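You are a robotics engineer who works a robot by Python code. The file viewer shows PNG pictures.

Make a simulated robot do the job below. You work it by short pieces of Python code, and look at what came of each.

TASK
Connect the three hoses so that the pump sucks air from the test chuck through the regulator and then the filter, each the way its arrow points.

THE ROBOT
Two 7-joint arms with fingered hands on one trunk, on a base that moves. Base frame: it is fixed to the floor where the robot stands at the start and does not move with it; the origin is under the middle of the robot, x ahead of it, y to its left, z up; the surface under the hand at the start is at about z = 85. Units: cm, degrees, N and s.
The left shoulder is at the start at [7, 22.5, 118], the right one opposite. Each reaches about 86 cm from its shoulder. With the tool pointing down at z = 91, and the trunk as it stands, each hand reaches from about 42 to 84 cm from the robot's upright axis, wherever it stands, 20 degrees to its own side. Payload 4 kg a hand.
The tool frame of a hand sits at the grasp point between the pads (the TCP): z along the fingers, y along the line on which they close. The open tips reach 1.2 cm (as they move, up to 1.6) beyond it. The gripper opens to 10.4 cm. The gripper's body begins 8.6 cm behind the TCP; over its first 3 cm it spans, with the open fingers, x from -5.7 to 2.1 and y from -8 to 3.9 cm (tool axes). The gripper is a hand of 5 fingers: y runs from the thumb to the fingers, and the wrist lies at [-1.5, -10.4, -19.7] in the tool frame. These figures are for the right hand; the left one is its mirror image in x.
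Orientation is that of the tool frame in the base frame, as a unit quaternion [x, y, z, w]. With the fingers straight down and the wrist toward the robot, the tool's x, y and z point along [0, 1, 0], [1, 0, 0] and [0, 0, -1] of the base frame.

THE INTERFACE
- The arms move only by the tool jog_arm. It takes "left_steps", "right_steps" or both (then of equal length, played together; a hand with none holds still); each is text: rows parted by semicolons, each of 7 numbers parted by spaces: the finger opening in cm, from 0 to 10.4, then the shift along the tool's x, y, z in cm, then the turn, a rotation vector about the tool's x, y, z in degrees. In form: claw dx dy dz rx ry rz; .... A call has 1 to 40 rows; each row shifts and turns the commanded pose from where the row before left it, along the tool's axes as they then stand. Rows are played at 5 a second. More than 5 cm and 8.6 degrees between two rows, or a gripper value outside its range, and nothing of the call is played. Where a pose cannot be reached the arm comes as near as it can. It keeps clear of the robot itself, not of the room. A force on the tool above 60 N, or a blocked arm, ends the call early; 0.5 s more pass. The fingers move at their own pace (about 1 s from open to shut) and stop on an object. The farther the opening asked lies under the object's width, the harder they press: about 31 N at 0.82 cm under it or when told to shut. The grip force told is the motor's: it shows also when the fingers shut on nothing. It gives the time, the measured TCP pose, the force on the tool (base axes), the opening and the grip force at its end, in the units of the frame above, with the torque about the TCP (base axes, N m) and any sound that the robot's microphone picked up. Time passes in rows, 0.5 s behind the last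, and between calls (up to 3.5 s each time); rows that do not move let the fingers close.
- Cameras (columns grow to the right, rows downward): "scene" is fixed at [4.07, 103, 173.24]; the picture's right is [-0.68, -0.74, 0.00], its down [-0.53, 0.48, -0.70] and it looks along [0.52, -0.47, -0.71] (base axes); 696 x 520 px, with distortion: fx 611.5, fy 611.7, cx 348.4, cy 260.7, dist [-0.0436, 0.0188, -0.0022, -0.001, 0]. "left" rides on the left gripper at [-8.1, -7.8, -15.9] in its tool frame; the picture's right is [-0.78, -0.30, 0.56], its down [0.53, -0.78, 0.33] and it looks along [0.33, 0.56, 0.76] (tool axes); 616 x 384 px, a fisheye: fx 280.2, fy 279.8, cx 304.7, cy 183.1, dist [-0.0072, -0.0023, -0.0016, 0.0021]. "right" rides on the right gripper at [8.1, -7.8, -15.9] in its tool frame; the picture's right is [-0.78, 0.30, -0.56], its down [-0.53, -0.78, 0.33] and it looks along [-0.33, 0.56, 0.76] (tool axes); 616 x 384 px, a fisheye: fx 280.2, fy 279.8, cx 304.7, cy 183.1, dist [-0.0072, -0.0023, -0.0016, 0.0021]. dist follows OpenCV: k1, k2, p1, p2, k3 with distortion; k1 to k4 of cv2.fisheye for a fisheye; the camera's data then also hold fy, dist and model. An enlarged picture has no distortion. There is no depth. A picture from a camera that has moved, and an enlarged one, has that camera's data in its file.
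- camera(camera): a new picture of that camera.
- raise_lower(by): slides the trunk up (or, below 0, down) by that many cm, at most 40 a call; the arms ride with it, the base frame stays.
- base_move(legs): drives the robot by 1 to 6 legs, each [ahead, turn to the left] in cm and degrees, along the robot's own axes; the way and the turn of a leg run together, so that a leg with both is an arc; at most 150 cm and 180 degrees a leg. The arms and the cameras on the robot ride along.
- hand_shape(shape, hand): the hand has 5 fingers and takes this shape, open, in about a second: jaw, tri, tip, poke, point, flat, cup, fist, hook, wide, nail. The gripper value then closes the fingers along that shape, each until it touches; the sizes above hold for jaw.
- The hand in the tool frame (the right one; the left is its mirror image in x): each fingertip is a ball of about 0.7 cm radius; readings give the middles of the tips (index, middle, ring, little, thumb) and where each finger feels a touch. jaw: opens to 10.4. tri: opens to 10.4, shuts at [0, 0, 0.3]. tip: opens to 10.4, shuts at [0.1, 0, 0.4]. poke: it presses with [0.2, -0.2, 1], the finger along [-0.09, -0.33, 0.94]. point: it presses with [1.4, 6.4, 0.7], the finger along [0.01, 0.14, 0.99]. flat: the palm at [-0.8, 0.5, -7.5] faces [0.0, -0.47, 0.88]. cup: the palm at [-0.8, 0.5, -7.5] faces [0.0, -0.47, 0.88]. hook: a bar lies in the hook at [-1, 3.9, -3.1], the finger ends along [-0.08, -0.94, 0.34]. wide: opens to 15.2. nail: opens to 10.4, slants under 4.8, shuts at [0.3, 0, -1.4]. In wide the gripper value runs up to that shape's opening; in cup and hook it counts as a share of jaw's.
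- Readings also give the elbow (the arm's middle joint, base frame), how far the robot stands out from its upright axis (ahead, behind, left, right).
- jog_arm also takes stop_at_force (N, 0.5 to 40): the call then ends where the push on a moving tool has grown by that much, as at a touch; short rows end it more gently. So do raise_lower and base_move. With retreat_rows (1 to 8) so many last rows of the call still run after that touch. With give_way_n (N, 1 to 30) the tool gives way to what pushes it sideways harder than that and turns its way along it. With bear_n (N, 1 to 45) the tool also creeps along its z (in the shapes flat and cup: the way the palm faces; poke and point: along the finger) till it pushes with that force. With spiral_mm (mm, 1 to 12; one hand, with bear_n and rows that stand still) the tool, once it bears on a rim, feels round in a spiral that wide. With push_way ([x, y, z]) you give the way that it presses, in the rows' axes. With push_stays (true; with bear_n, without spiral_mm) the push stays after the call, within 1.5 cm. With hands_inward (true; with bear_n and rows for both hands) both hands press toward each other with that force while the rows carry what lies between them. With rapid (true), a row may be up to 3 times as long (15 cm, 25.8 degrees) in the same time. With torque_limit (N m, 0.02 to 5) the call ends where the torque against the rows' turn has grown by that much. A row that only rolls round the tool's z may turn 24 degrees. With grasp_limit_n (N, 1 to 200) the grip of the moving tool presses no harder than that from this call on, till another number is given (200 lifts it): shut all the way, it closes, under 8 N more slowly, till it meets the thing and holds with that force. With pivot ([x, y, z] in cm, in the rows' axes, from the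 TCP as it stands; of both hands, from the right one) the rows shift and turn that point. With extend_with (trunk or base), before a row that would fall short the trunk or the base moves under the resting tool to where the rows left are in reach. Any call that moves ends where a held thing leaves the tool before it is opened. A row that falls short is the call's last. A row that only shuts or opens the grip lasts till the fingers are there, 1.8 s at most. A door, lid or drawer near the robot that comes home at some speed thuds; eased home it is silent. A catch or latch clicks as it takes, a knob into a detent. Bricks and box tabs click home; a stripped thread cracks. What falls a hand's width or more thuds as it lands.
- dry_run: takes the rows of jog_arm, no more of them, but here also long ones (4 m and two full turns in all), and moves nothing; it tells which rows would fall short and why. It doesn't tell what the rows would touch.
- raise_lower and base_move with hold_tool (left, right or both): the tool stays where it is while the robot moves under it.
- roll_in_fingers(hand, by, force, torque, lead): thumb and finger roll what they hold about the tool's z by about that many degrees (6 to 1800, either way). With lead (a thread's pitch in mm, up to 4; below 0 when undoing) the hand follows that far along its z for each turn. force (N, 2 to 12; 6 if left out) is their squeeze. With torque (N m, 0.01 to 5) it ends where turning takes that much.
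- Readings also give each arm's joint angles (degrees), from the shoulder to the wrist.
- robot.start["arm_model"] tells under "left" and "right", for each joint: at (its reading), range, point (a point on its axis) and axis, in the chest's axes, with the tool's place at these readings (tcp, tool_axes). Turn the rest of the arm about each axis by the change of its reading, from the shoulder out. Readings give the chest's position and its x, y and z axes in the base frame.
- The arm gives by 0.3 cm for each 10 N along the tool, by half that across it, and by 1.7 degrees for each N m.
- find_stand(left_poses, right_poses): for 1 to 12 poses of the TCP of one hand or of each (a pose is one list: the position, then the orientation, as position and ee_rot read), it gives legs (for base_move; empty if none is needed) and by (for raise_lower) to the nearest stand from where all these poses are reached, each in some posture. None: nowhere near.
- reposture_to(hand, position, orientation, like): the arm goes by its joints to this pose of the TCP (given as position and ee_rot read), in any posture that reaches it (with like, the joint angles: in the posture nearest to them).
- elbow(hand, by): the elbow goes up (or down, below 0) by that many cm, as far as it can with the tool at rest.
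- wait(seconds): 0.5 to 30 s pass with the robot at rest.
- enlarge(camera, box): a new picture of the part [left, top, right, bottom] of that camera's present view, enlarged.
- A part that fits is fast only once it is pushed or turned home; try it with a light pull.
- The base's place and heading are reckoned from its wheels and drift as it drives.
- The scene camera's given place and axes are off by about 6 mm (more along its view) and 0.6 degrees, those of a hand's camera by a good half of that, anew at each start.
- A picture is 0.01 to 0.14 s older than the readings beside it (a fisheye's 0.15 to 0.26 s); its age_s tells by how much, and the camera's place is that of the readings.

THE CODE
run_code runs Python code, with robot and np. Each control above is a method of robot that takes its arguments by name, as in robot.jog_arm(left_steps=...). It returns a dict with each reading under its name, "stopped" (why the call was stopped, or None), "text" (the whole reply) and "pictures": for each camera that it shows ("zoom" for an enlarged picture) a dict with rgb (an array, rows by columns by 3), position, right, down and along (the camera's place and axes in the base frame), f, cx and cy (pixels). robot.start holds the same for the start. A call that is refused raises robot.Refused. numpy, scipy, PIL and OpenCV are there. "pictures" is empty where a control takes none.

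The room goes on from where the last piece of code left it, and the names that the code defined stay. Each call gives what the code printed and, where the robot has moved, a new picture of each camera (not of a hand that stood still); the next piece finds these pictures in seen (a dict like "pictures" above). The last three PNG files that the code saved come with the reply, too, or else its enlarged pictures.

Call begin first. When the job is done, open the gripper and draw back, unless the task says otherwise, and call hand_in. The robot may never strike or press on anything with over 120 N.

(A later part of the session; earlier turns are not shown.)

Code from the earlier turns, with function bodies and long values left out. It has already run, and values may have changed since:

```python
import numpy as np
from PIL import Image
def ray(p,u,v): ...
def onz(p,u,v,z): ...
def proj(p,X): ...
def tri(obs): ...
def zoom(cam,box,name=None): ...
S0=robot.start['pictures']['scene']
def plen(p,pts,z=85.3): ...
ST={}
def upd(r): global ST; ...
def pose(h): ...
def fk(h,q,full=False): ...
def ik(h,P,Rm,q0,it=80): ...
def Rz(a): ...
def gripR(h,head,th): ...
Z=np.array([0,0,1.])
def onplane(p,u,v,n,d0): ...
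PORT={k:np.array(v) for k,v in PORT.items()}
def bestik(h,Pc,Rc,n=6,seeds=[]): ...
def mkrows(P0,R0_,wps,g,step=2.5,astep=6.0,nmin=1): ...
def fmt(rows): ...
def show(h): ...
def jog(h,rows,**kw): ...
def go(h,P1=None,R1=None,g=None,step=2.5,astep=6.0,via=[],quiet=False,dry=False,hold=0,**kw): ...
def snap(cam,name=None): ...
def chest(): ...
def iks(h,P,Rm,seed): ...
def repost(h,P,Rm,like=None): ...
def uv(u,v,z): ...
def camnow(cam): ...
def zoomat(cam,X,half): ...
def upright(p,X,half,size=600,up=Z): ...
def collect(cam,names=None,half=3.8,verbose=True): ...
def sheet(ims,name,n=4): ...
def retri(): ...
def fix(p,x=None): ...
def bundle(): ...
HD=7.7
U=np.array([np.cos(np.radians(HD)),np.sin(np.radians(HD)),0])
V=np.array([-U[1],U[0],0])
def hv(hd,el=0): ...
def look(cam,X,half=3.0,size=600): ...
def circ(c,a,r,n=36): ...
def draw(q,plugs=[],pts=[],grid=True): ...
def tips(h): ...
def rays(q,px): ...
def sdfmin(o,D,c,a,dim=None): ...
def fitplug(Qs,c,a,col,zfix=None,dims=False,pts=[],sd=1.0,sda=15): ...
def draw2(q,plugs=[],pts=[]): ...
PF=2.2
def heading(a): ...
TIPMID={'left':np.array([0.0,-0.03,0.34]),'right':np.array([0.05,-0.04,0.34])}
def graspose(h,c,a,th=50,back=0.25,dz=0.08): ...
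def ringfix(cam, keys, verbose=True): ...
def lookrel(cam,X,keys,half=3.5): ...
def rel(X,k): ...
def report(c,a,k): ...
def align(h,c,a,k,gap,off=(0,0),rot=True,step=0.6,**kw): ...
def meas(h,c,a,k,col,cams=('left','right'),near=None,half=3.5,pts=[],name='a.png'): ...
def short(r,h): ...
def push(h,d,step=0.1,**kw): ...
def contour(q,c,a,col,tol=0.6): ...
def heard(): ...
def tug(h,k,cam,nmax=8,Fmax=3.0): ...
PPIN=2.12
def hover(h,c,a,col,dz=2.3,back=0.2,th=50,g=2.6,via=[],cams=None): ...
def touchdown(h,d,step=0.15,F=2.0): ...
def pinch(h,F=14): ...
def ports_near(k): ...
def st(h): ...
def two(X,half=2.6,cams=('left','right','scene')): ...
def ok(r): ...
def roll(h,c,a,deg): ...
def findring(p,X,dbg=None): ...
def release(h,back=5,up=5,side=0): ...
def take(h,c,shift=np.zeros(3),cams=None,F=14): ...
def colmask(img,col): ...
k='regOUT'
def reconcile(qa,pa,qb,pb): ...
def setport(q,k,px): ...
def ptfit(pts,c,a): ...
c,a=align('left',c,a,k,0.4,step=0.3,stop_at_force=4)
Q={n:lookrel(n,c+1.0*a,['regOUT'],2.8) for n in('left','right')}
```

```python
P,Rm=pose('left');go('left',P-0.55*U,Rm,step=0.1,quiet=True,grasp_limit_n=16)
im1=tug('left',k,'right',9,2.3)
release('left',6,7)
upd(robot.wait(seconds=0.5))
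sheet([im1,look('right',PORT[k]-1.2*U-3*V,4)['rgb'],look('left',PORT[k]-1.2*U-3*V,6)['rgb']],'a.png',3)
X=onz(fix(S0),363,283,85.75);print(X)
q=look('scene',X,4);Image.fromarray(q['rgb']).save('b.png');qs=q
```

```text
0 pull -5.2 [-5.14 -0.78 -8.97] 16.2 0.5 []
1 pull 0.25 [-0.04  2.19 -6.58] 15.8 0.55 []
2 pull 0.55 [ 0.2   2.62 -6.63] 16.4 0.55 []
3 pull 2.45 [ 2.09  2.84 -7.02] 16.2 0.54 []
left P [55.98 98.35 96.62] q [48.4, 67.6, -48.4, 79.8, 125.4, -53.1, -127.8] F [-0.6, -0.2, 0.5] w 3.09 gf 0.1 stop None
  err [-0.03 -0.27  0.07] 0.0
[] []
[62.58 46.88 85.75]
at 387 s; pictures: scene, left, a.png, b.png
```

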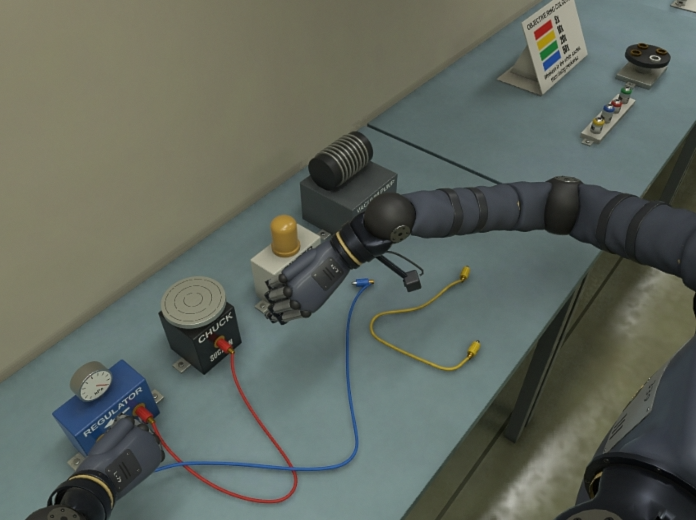

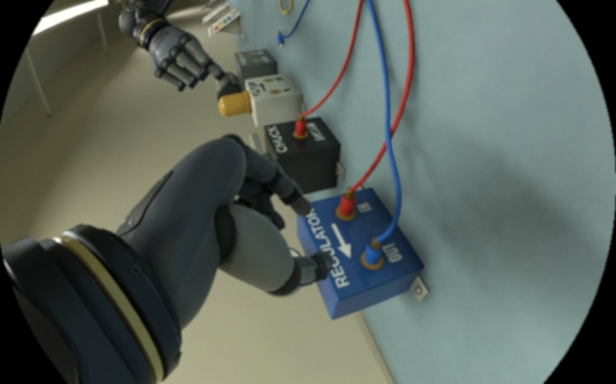

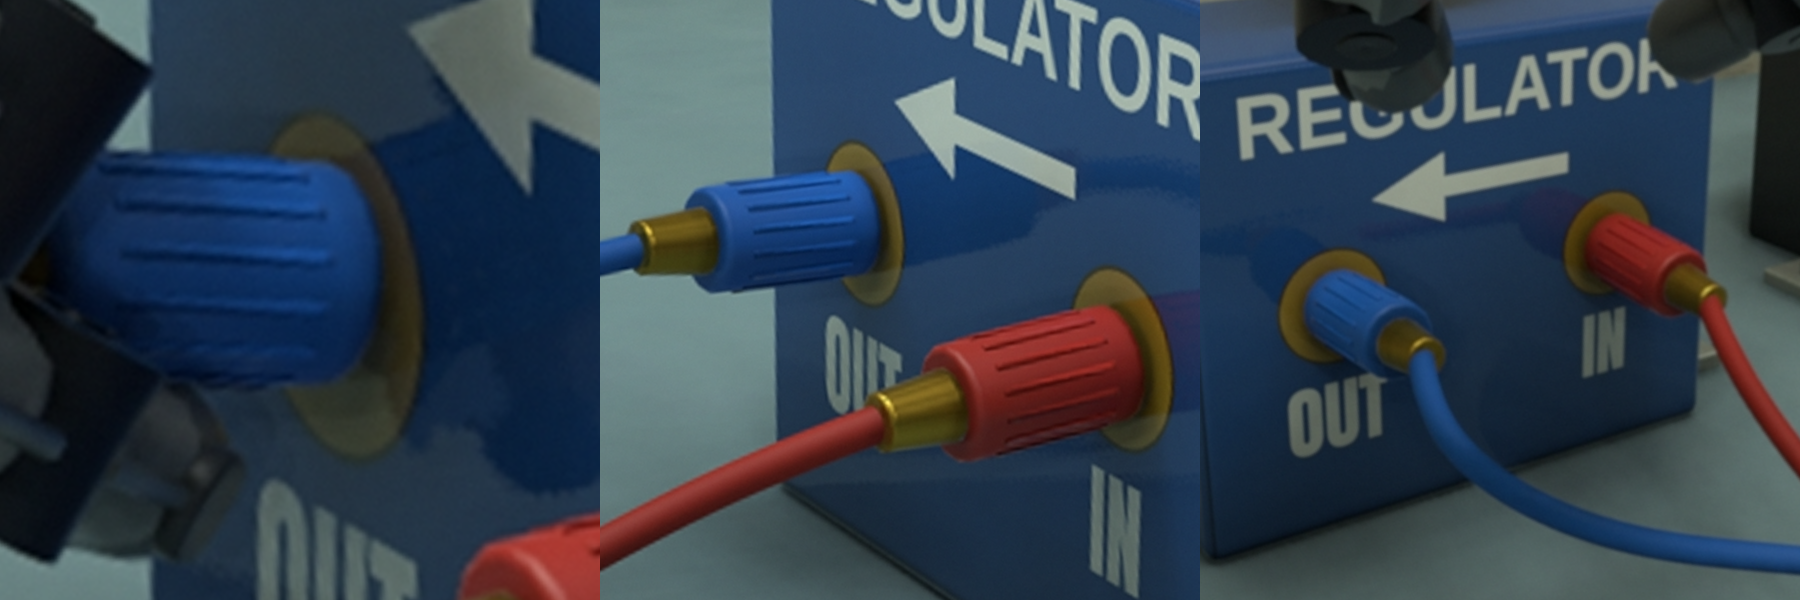

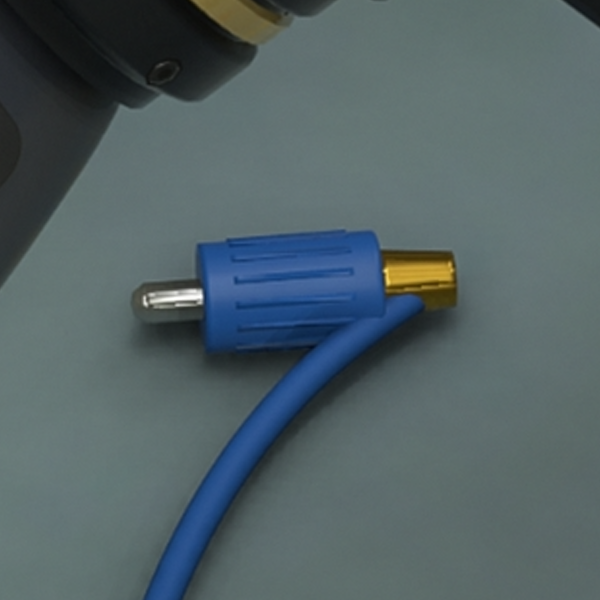

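```python
ok(go('left',uv(60,80,104),gripR('left',-15,45),hold=1))
A_=onz(qs,131,302,85.75);B_=onz(qs,457,277,85.75);c=(A_+B_)/2;a=hv(heading(A_-B_));print(c,heading(a))
Rg=gripR('right',heading(a)+33-90,12)
Pg=c+0.05*Z-Rg@TIPMID['right']
go('right',Pg+4*Z,Rg,via=[(Pg+14*Z,Rg)],dry=True)
ok(go('right',Pg+3*Z,Rg,g=4.0,via=[(Pg+14*Z,Rg)],hold=2))
upd(robot.wait(seconds=0.5))
Q={n:look(n,c+1*Z,5) for n in('right','left','scene')}
c1,a1=fitplug([Q['right']],c,a,'blue',zfix=85.72,sd=0.3,sda=4)
sheet([draw2(q,[(c1,a1)],tips('right')) for q in Q.values() if q],'a.png',3)
```

```text
left P [ 48.64  87.53 104.  ] q [53.6, 73.5, -47.0, 102.8, 122.2, -59.9, -109.7] F [0.5, 0.6, -0.2] w 3.09 gf 0.0 stop None
  err [-0.1   0.21  0.  ] 0.49
[62.77 46.81 85.75] 51.72643387310436
every row is in reach
right fingertips at the last pose, as now bent (base frame): [[63.0, 49.1, 89.7], [62.5, 46.5, 95.1], [63.9, 46.1, 96.1], [64.9, 45.8, 96.9], [62.5, 44.6, 89.9]]
right P [62.61 46.84 89.13] q [62.0, 34.7, -62.9, 76.9, 84.8, -60.4, -51.3] F [-0.5, 0.2, -0.2] w 3.61 gf 0.0 stop None
  err [-0.14 -0.01 -0.01] 0.23
fit [62.96 46.87 85.72 51.68  0.04] n 87 med 0.027
at 393 s; pictures: scene, right, left, a.png
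```

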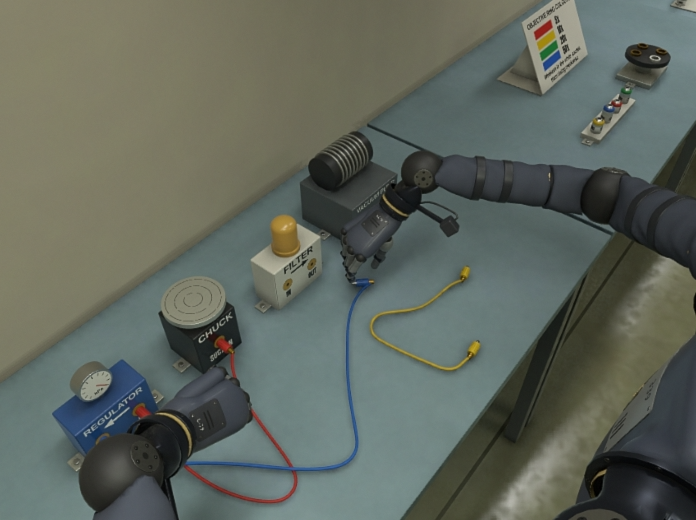

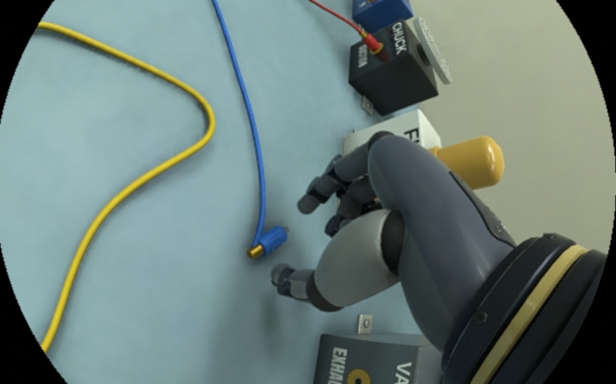

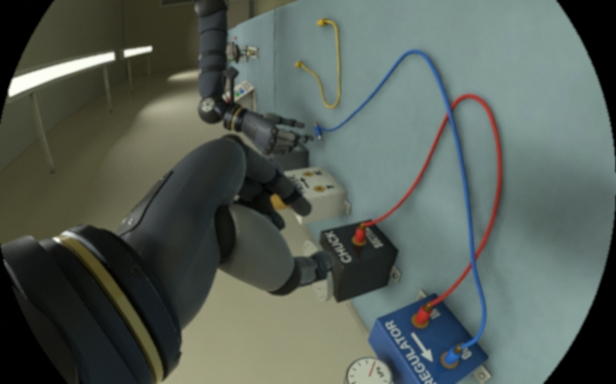

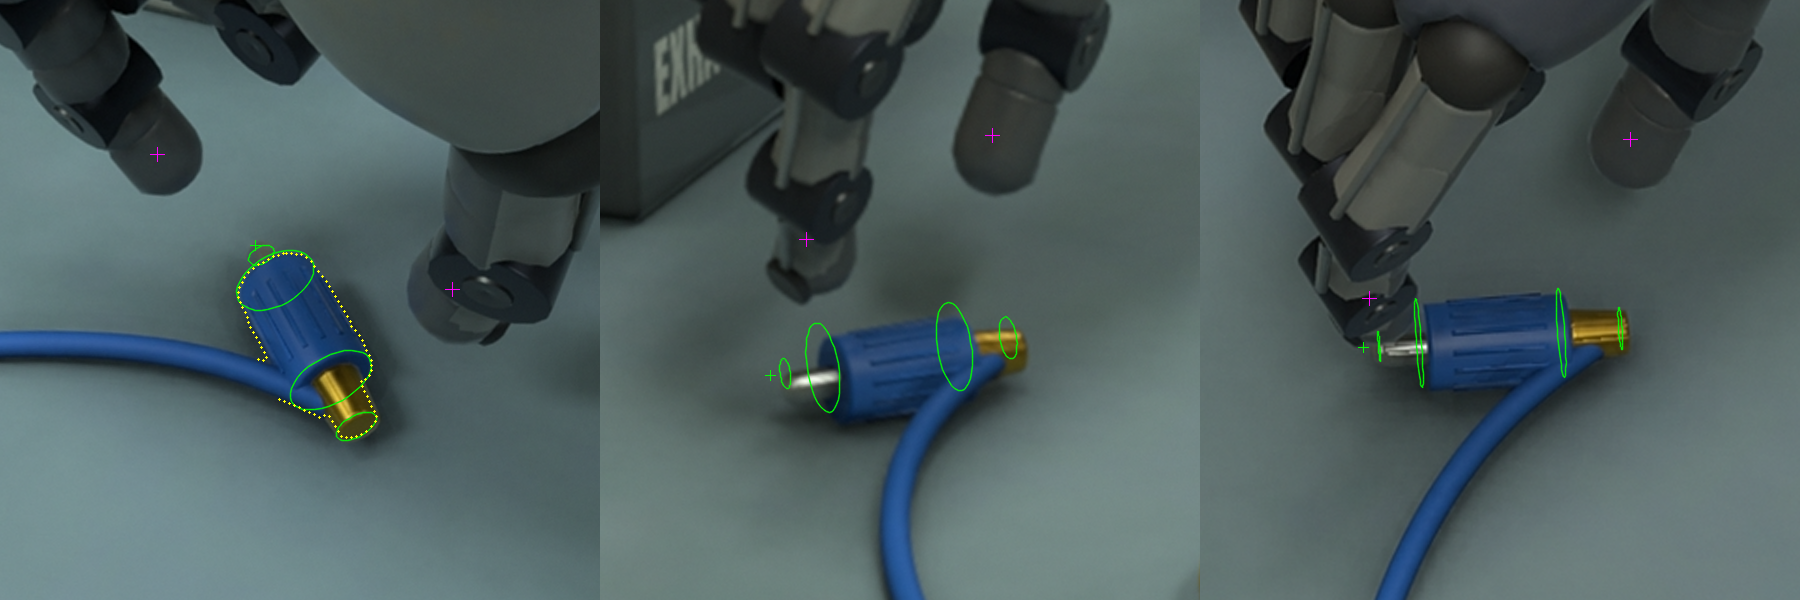

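```python
P,Rm=pose('right');go('right',P+[0.2,0.05,-1.8],Rm,step=0.4,quiet=True)
touchdown('right',1.6,0.12,2.0)
P,Rm=pose('right');go('right',P+0.2*Z,Rm,g=3.1,quiet=True,hold=2,grasp_limit_n=4)
im=two(c1,4,('right','scene'))
P,Rm=pose('right');ok(go('right',P,Rz(-35)@Rm,astep=2.5,hold=1,stop_at_force=6));im+=two(c1,4,('right','scene'))
P,Rm=pose('right');ok(go('right',P,Rz(-35)@Rm,astep=2.5,hold=1,stop_at_force=6));im+=two(c1,4,('right','scene'))
sheet([im[i*2+j] for j in range(2) for i in range(3)],'a.png',3)
```

```text
down to [62.9  46.9  86.28] True [None, None, None, None, [0.36, -3.14, 1.16]] [0.5, -0.7, 1.4]
right P [62.95 46.89 86.26] q [56.6, 34.7, -64.1, 87.6, 49.7, -57.0, 1.9] F [0.0, -0.8, 0.0] w 3.12 gf 0.1 stop None
  err [ 0.07 -0.07 -0.11] 0.36
right P [62.92 47.13 86.4 ] q [54.8, 27.0, -62.9, 88.8, 25.4, -77.0, 41.5] F [-0.1, 0.0, 0.2] w 3.13 gf 0.0 stop None
  err [-0.03  0.24  0.14] 0.31
at 405 s; pictures: scene, right, a.png
```

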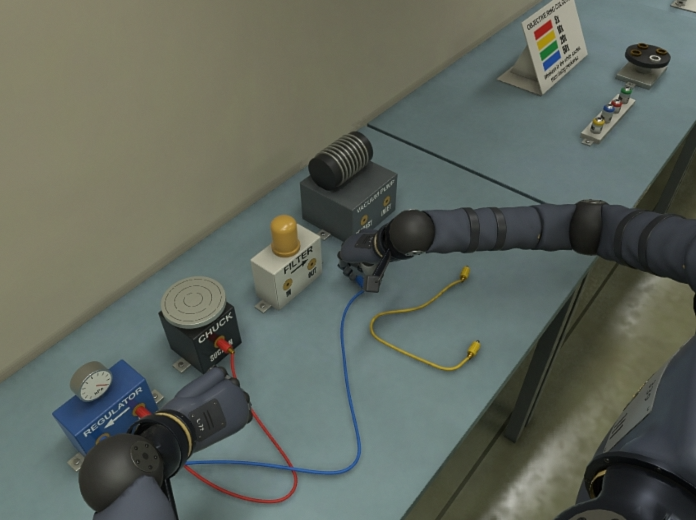

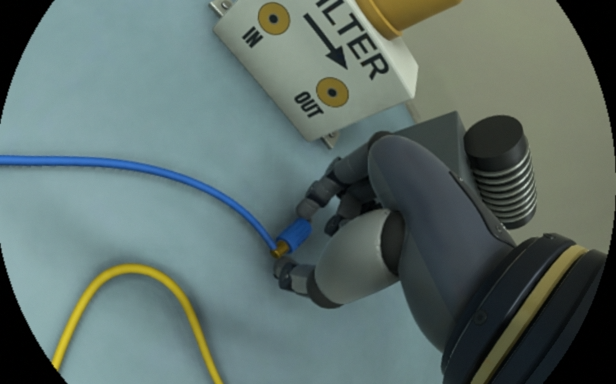

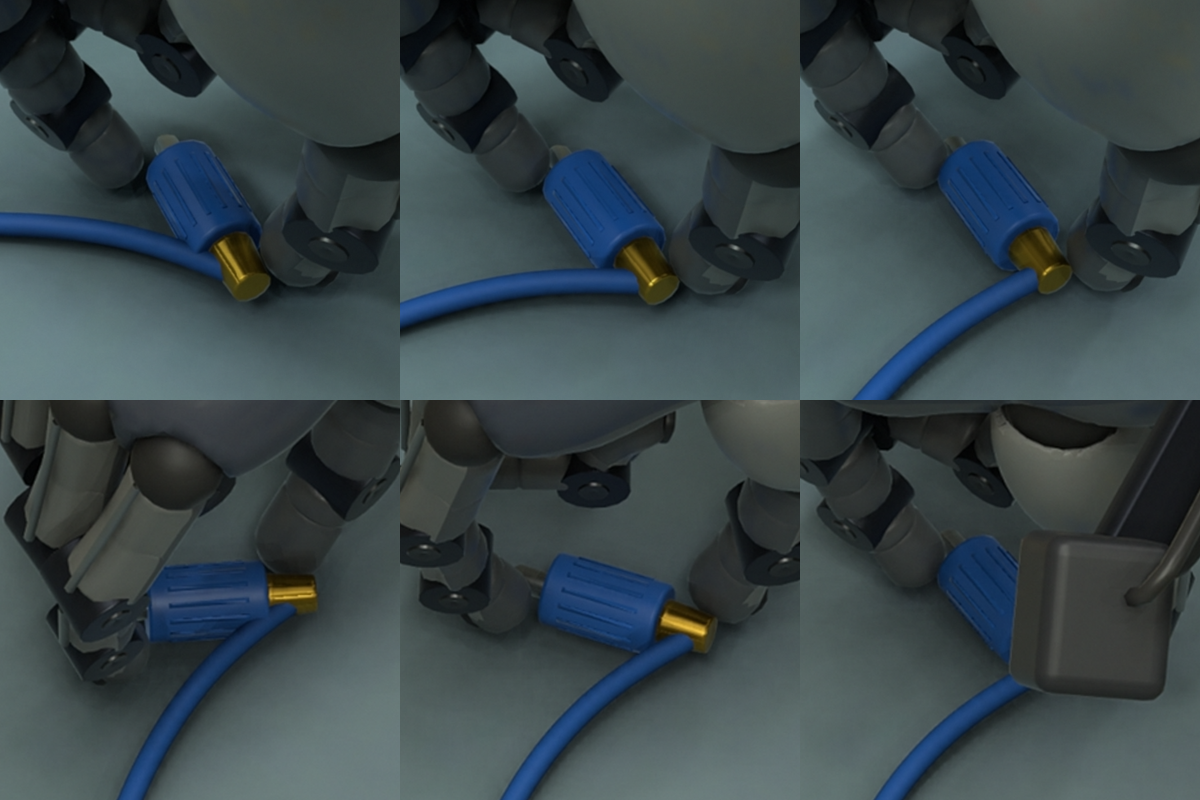

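```python
jog('right',[[4.2,0,0,0,0,0,0]]*2)
P,Rm=pose('right');ok(go('right',P+5*Z,Rm,step=0.6,hold=2))
upd(robot.wait(seconds=0.5))
Q={n:look(n,c1,4) for n in('right','left')}
c,a=fitplug([Q['right']],c1,hv(-7),'blue',zfix=85.72)
sheet([draw2(q,[(c,a)]) for q in Q.values() if q],'b.png',2)
c1,a1,Q=hover('right',c,a,'blue',back=0.1,th=47,g=2.8,cams=('right','left','scene'))
```

```text
right P [62.78 46.9  91.39] q [58.5, 27.5, -60.3, 92.1, 28.8, -82.9, 39.7] F [-0.4, 0.3, 0.0] w 4.14 gf 0.1 stop None
  err [-0.12 -0.24 -0.01] 0.0
fit [ 62.94  46.98  85.72 -12.58  -0.28] n 121 med 0.016
right P [62.68 46.99 88.17] q [58.6, 43.2, -78.6, 101.4, 24.0, -39.3, -8.4] F [-0.2, -0.4, 0.2] w 3.06 gf 0.0 stop None
  err [ 0.04 -0.09 -0.12] 0.32
fit [ 63.06  46.82  85.68 -11.7    0.03] n 110 med 0.015
at 414 s; pictures: scene, right, b.png, a.png
```

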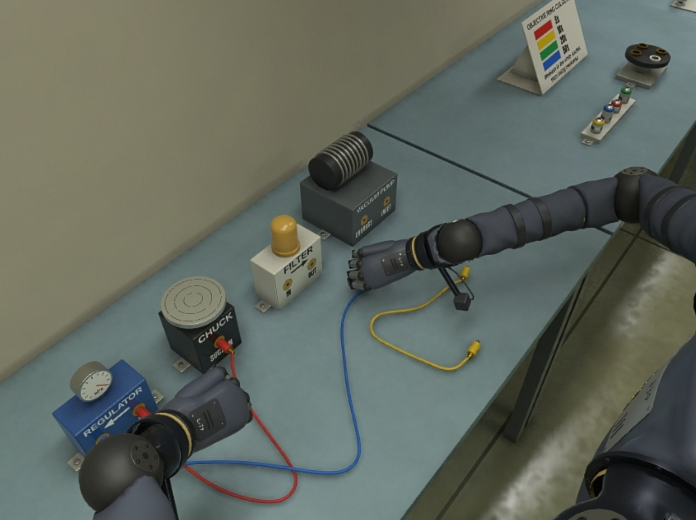

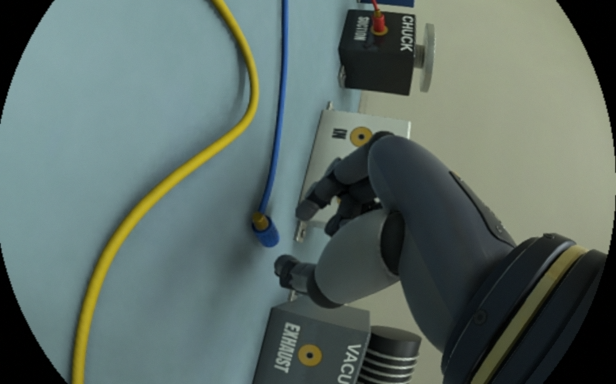

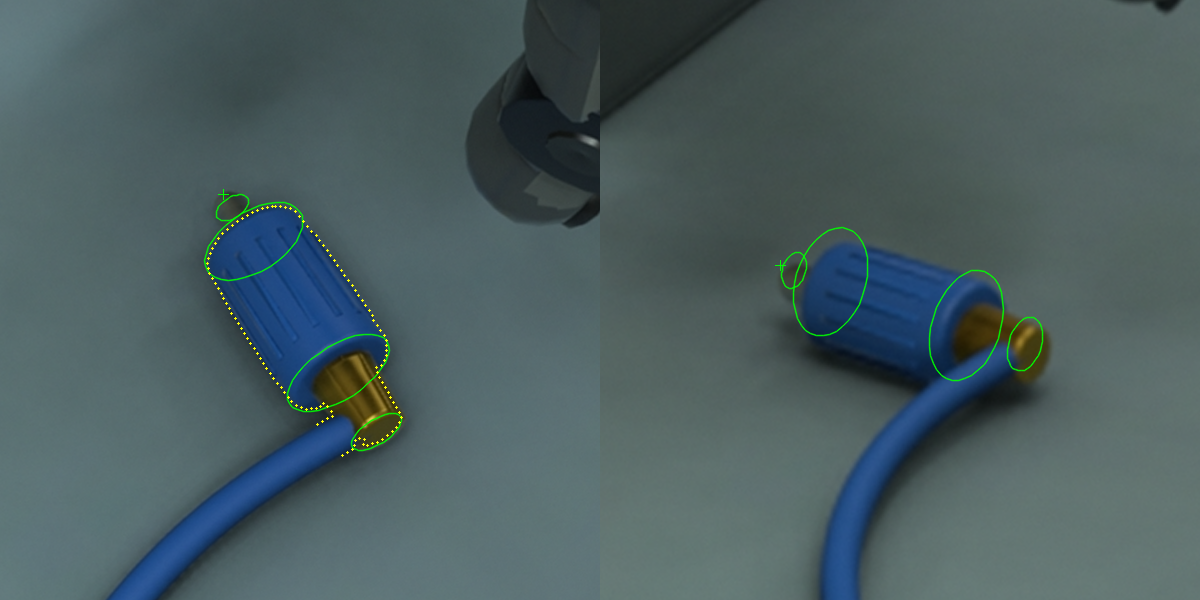

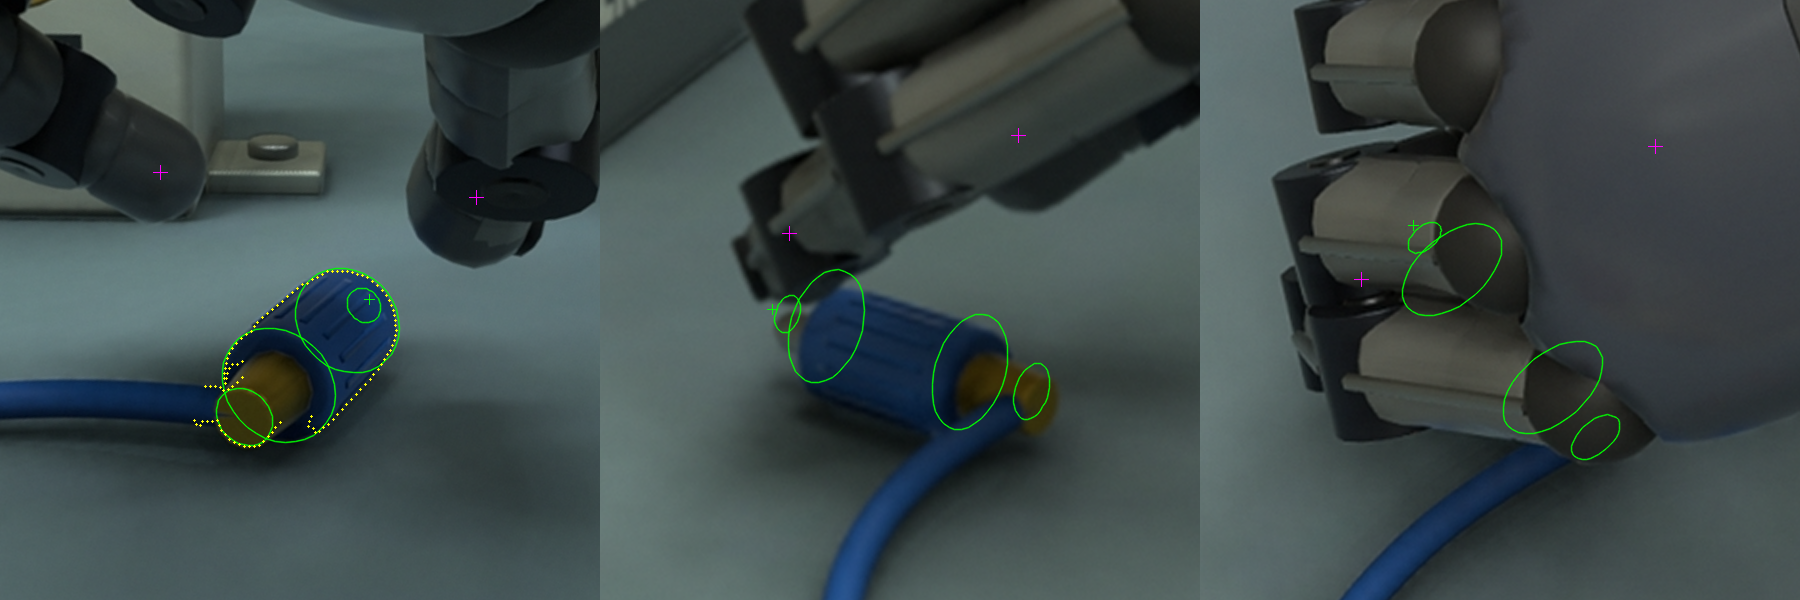

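```python
take('right',c1,np.zeros(3),cams=('right','left'),F=16)
```

```text
down to [62.66 47.15 86.01] True [None, None, None, None, [0.36, -3.14, 1.16]] [-0.3, -0.9, 1.0]
  w 0.89 gf 5.0 tips [-0.01, 1.29, 0.53] [-0.01, -1.42, 0.31] touch [[0.13, 1.04, 0.63], [0.01, -0.76, 0.31]] F [0.1, 0.5, 3.0] None
  w 0.91 gf 2.9 tips [0.14, 1.29, 0.48] [-0.01, -1.42, 0.31] touch [[0.08, 0.79, 0.42], [0.13, -0.68, 0.31]] F [-0.1, 0.0, -1.1] None
  w 0.97 gf 7.6 tips [0.06, 1.2, 0.47] [-0.01, -1.42, 0.31] touch [[0.18, 0.84, 0.48], [0.08, -0.79, 0.3]] F [0.5, 1.2, -1.2] None
at 424 s; pictures: scene, right, b.png
```

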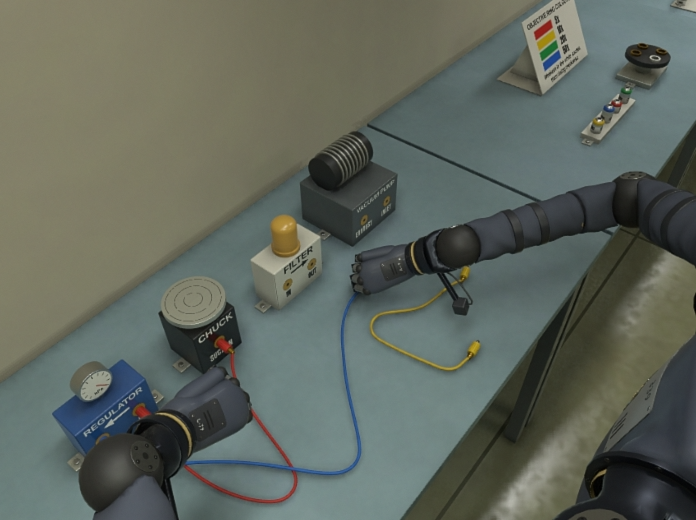

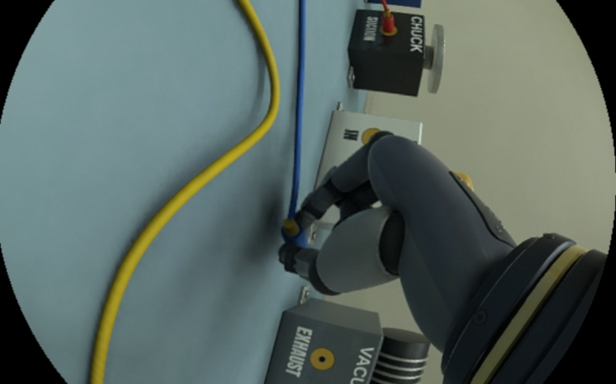

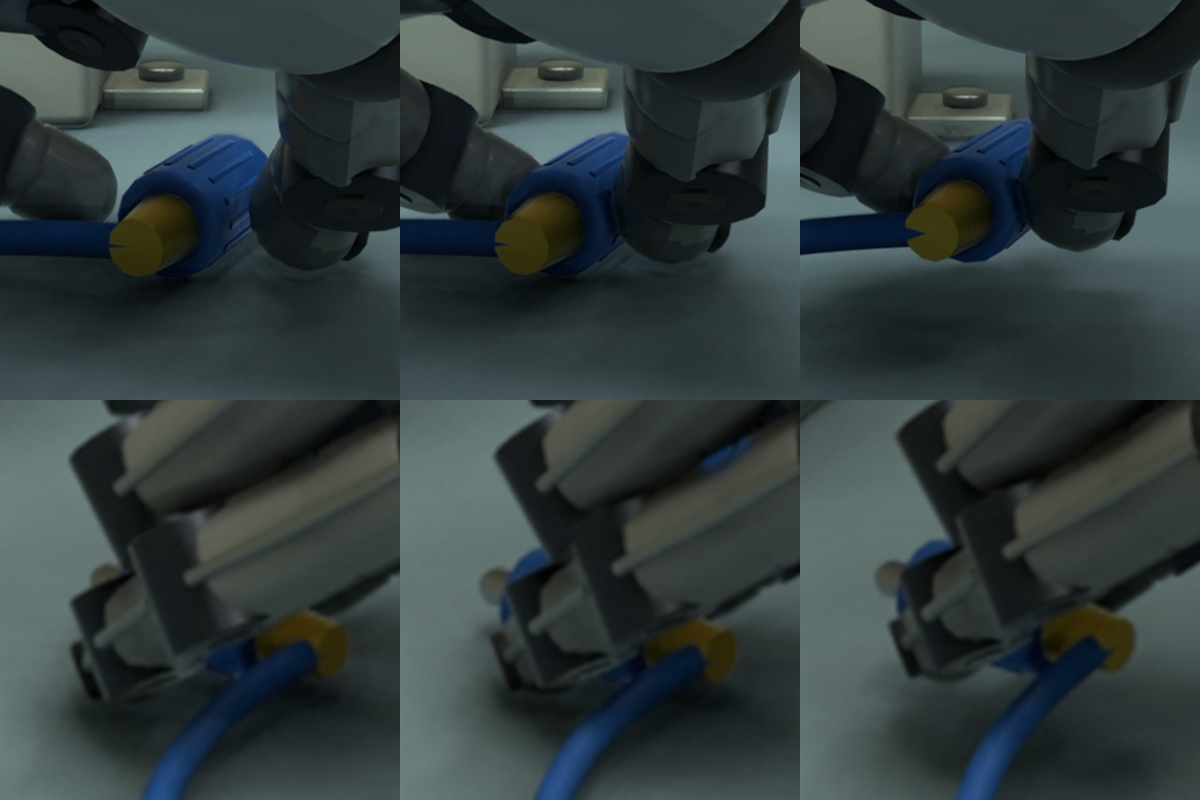

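```python
k='filIN';Ri=gripR('right',HD,47);ctr=np.array([-0.15,0.0,0.7])
P,Rm=pose('right')
ok(go('right',PORT[k]-7.0*U-Ri@ctr,Ri,via=[(P+3*Z,Rm)],step=0.8,astep=2.5,hold=1));st('right')
ok(go('left',uv(69,72,100),gripR('left',-12,55),hold=2))
P,Rm=pose('right')
c,a,Q=meas('right',P+Rm@ctr,U,k,'blue',cams=('right','left'))
```

```text
right P [61.55 58.62 90.29] q [69.6, 32.6, -88.0, 93.6, 46.5, -28.4, -29.5] F [0.1, -0.8, -0.6] w 0.97 gf 7.0 stop None
  err [-0.03 -0.02  0.09] 0.38
  w 0.97 gf 7.0 tips [0.06, 1.2, 0.47] [-0.01, -1.42, 0.31] touch [[0.14, 0.84, 0.41], [0.13, -0.72, 0.27]] F [0.1, -0.8, -0.6] None
left P [ 58.77  80.4  100.  ] q [52.9, 54.9, -50.2, 93.6, 108.5, -46.7, -111.1] F [-0.9, -0.3, -0.1] w 3.09 gf 0.0 stop None
  err [ 0.04 -0.2   0.  ] 0.17
right filOUT shift [-0.03 -0.02 -0.16] radius 1.159
left filIN shift [0.02 0.   0.03] radius 1.134
fit [62.01 58.57 89.73  4.49  1.42] n 210 med 0.027
tip rel (u,v,z) [-5.08 -0.25 -0.05] yaw -3.2 pitch 1.4
at 430 s; pictures: scene, right, left, a.png
```

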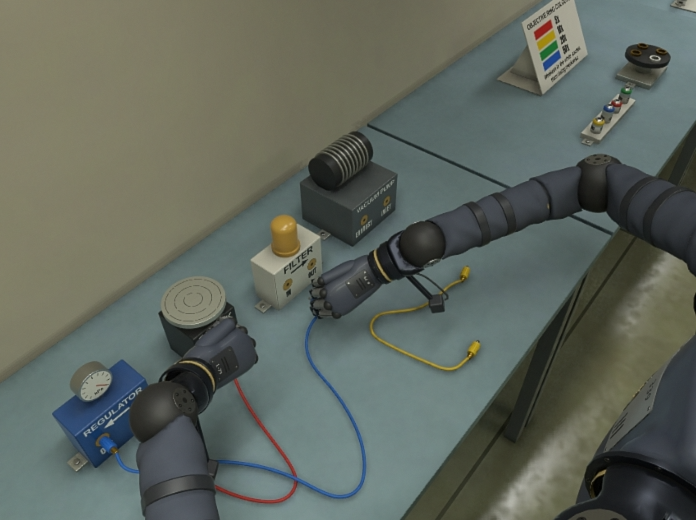

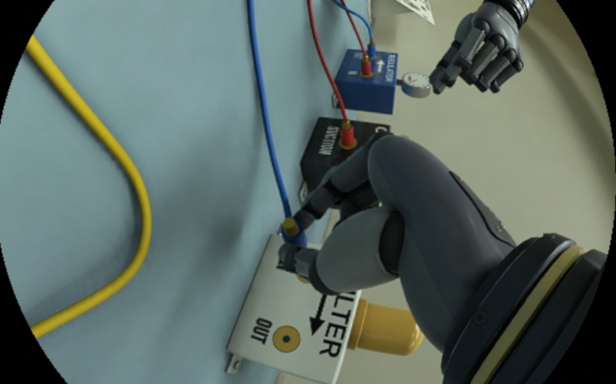

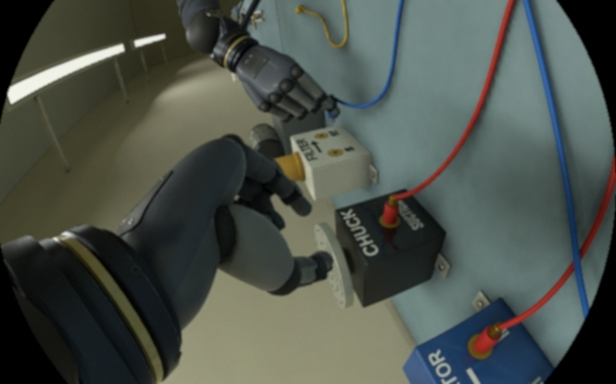

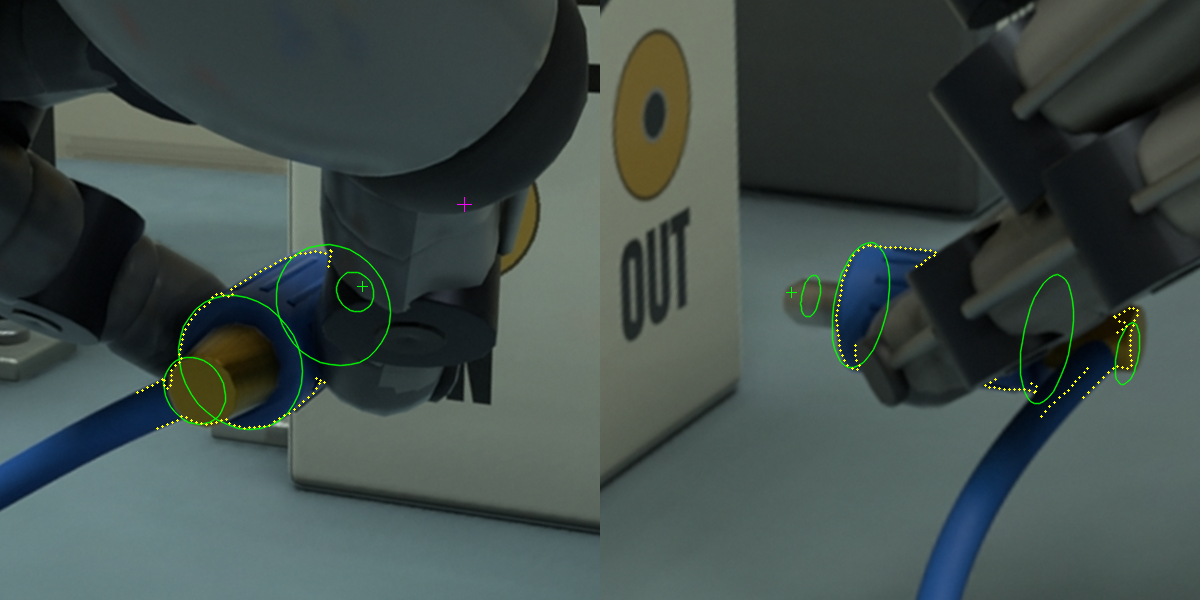

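```python
pts=[(Q['right'],-PF,201,390),(Q['right'],-1.2,241,366),(Q['left'],PPIN,184,300),(Q['left'],-PF,533,338),(Q['left'],1.2,260,305)]
c,a=ptfit(pts,c,a);report(c,a,k)
c2,a2=fitplug([Q['right']],c,a,'blue',sd=0.1);report(c2,a2,k)
c,a=align('right',c,a,k,1.5,step=0.5,stop_at_force=4)
upd(robot.wait(seconds=0.5))
Q={n:lookrel(n,c+0.8*a,ports_near(k),3.2) for n in('right','left')}
c2,a2=fitplug(list(Q.values()),c,a,'blue',sd=0.3,sda=5);report(c2,a2,k)
sheet([draw2(q,[(c2,a2)],[PORT[k]]) for q in Q.values()],'a.png',2)
```

```text
res [ 0.03 -0.03  0.   -0.07  0.03 -0.01  0.02  0.08 -0.02  0.04]
tip rel (u,v,z) [-5.12 -0.01 -0.06] yaw 1.7 pitch 0.5
fit [61.99 58.65 89.69  8.19 -0.18] n 98 med 0.012
tip rel (u,v,z) [-5.09 -0.03 -0.15] yaw 0.5 pitch -0.2
right P [65.21 59.16 90.37] q [72.9, 28.8, -90.7, 84.8, 53.3, -25.2, -33.5] F [0.1, 0.1, -0.3] w 0.96 gf 7.2 stop None
  err [ 0.09 -0.02 -0.02] 0.47
right filOUT shift [ 0.02 -0.1   0.  ] radius 1.145
left filIN shift [0.02 0.   0.03] radius 1.12
fit [65.66 59.08 89.77  5.85 -1.  ] n 240 med 0.022
tip rel (u,v,z) [-1.4  -0.18 -0.1 ] yaw -1.8 pitch -1.0
at 433 s; pictures: scene, right, a.png
```

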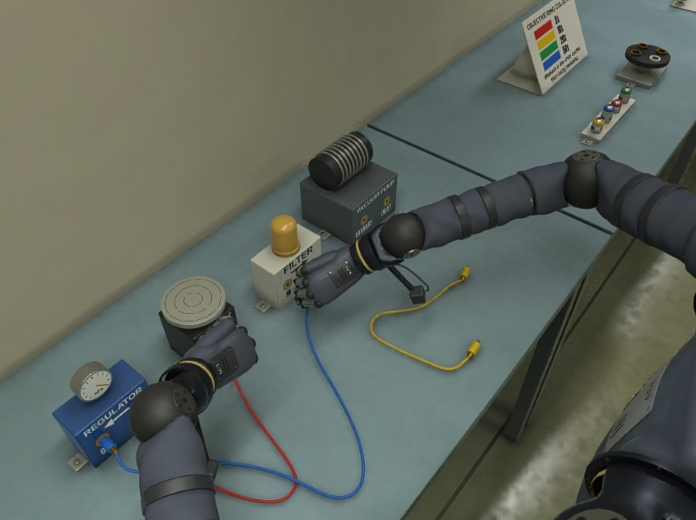

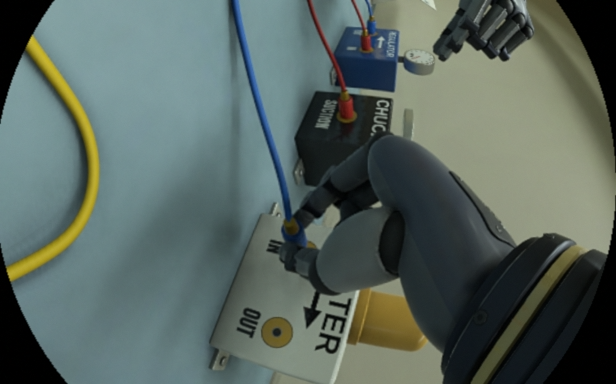

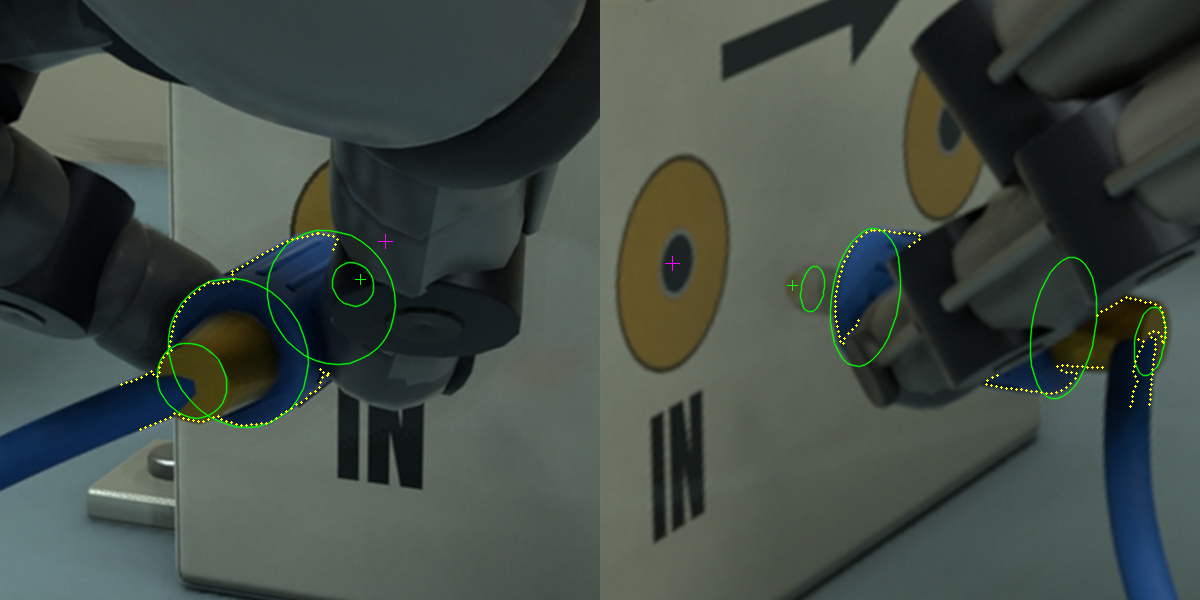

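```python
c,a=align('right',c2,a2,k,0.5,step=0.3,stop_at_force=4)
upd(robot.wait(seconds=0.5))
Q={n:lookrel(n,c+0.8*a,ports_near(k),2.8) for n in('right','left')}
c2,a2=fitplug(list(Q.values()),c,a,'blue',sd=0.3,sda=5);report(c2,a2,k)
sheet([draw2(q,[(c2,a2)],[PORT[k]]) for q in Q.values()],'b.png',2)
e=rel(c2+PPIN*a2,k)
if np.hypot(e[1],e[2])<0.2:
    P,Rm=pose('right');go('right',P-0.7*(e[1]*V+e[2]*Z),Rm,quiet=True,hold=1)
    d=push('right',1.5,step=0.07,stop_at_force=4)
    sheet([look('left',PORT[k]-0.8*U,2.4)['rgb'],look('right',PORT[k]-1.5*U,3.0)['rgb']],'a.png',2)
```

```text
right P [66.09 59.46 90.25] q [74.5, 28.0, -92.9, 82.3, 58.2, -22.4, -38.2] F [0.0, -0.1, -0.4] w 0.96 gf 7.5 stop None
  err [ 0.02  0.09 -0.2 ] 0.5
right filOUT shift [ 0.02 -0.08  0.02] radius 1.142
left filIN shift [ 0.   -0.01  0.04] radius 1.101
fit [66.47 59.33 89.83  7.05 -0.24] n 258 med 0.02
tip rel (u,v,z) [-0.56  0.   -0.02] yaw -0.7 pitch -0.2
moved [ 1.05 -0.23  0.38]
time: 439.4
right_position: [67.19, 59.34, 90.6]
right_ee_rot: [-0.063, 0.914, 0.029, 0.4]
right_contact_force: [-0.7, -3.7, 2.6]
right_torque: [-0.03, -0.02, -0.08]
right_gripper_width: 0.74
right_grip_force: 16.2
right_fingertips: [[0.74, 0.89, 0.42], [-0.93, -0.18, -5.84], [-2.5, -0.35, -6.61], [-3.74, -0.43, -7.07], [-0.06, -0.75, 0.09]]
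right_touch: [[0.55, 0.86, 0.41], -, -, -, [0.06, -0.54, 0.26]]
stopped in row 19 (right hand): the force on the tool changed by as much as was asked; the commanded pose now lies on the row's line, as far along as the tool got
at 439 s; pictures: scene, right, b.png, a.png
```

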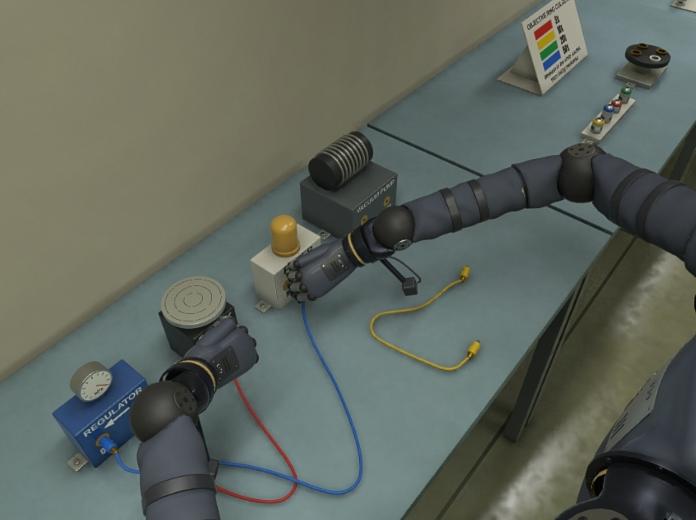

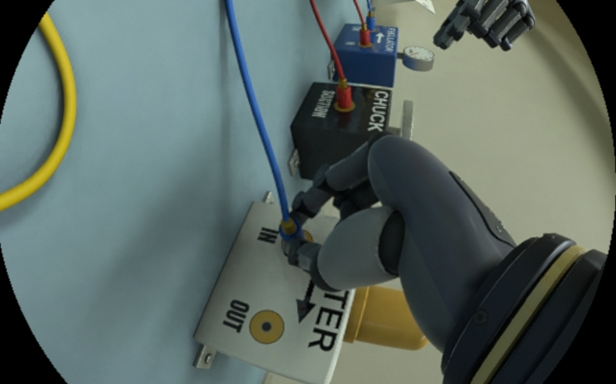

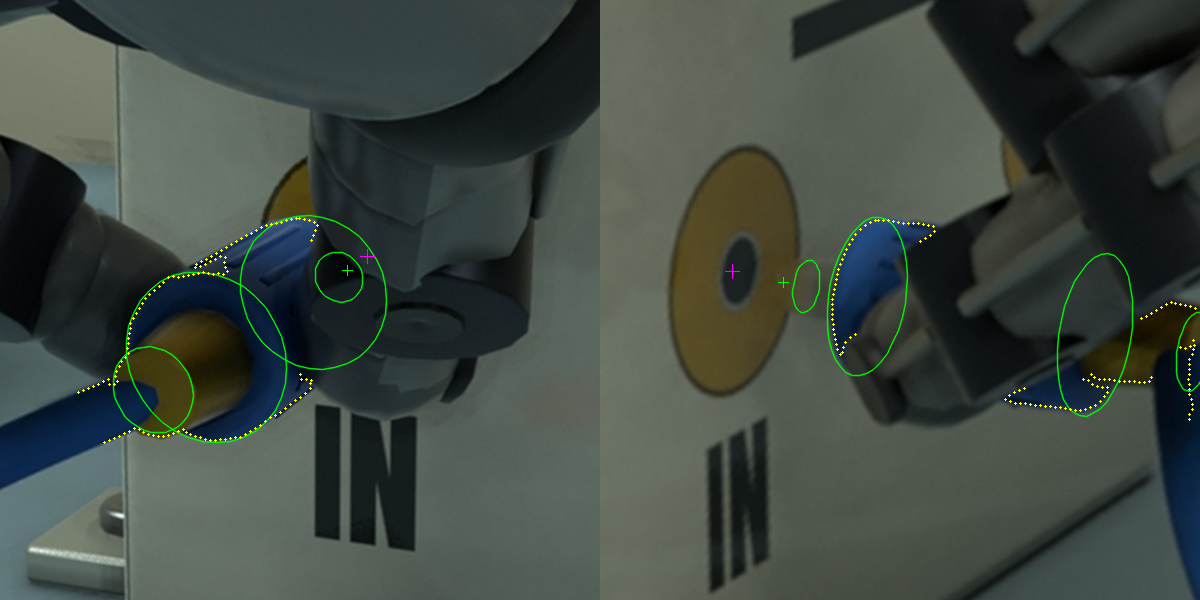

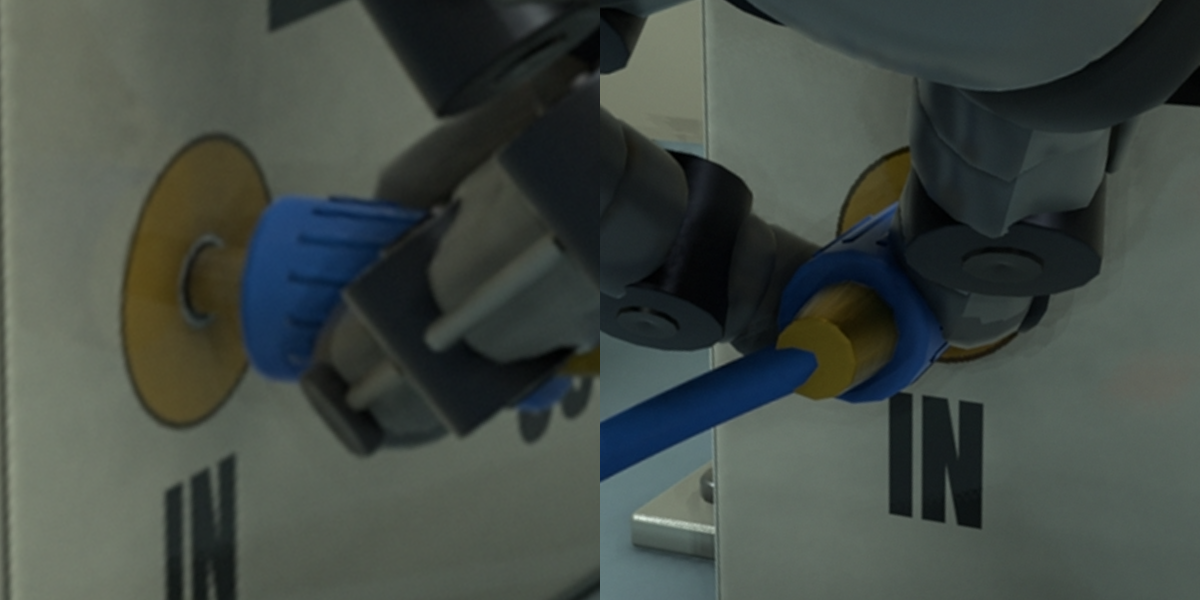

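```python
r=jog('right',[[0,0,0,0,0,0,0]]*2,grasp_limit_n=7);st('right')
c,a,Q=meas('right',PORT[k]-1.8*U-0.1*V,hv(HD+5,0),k,'blue',cams=('right','left'),half=2.8);st('right');print(ST['right_mean force'],ST['right_joint angles'])
```

```text
w 0.82 gf 3.9 tips [0.1, 0.93, 0.42] [0.26, -0.97, 0.18] touch [[0.09, 0.86, 0.5], [0.35, -0.57, 0.22]] F [-1.6, 1.3, 0.5] None
right filOUT shift [ 0.01 -0.14 -0.05] radius 1.147
left no ring
fit [67.28 59.5  89.81  3.33  1.31] n 291 med 0.021
tip rel (u,v,z) [ 0.26 -0.08  0.02] yaw -4.4 pitch 1.3
  w 0.87 gf 3.2 tips [0.1, 0.93, 0.42] [0.18, -1.02, 0.23] touch [[0.11, 0.84, 0.38], [0.24, -0.69, 0.31]] F [-2.4, 0.0, -0.4] None
[-1.41, 0.52, -0.3] [76.1, 26.7, -94.9, 79.1, 64.4, -20.4, -43.1]
at 441 s; pictures: scene, a.png
```

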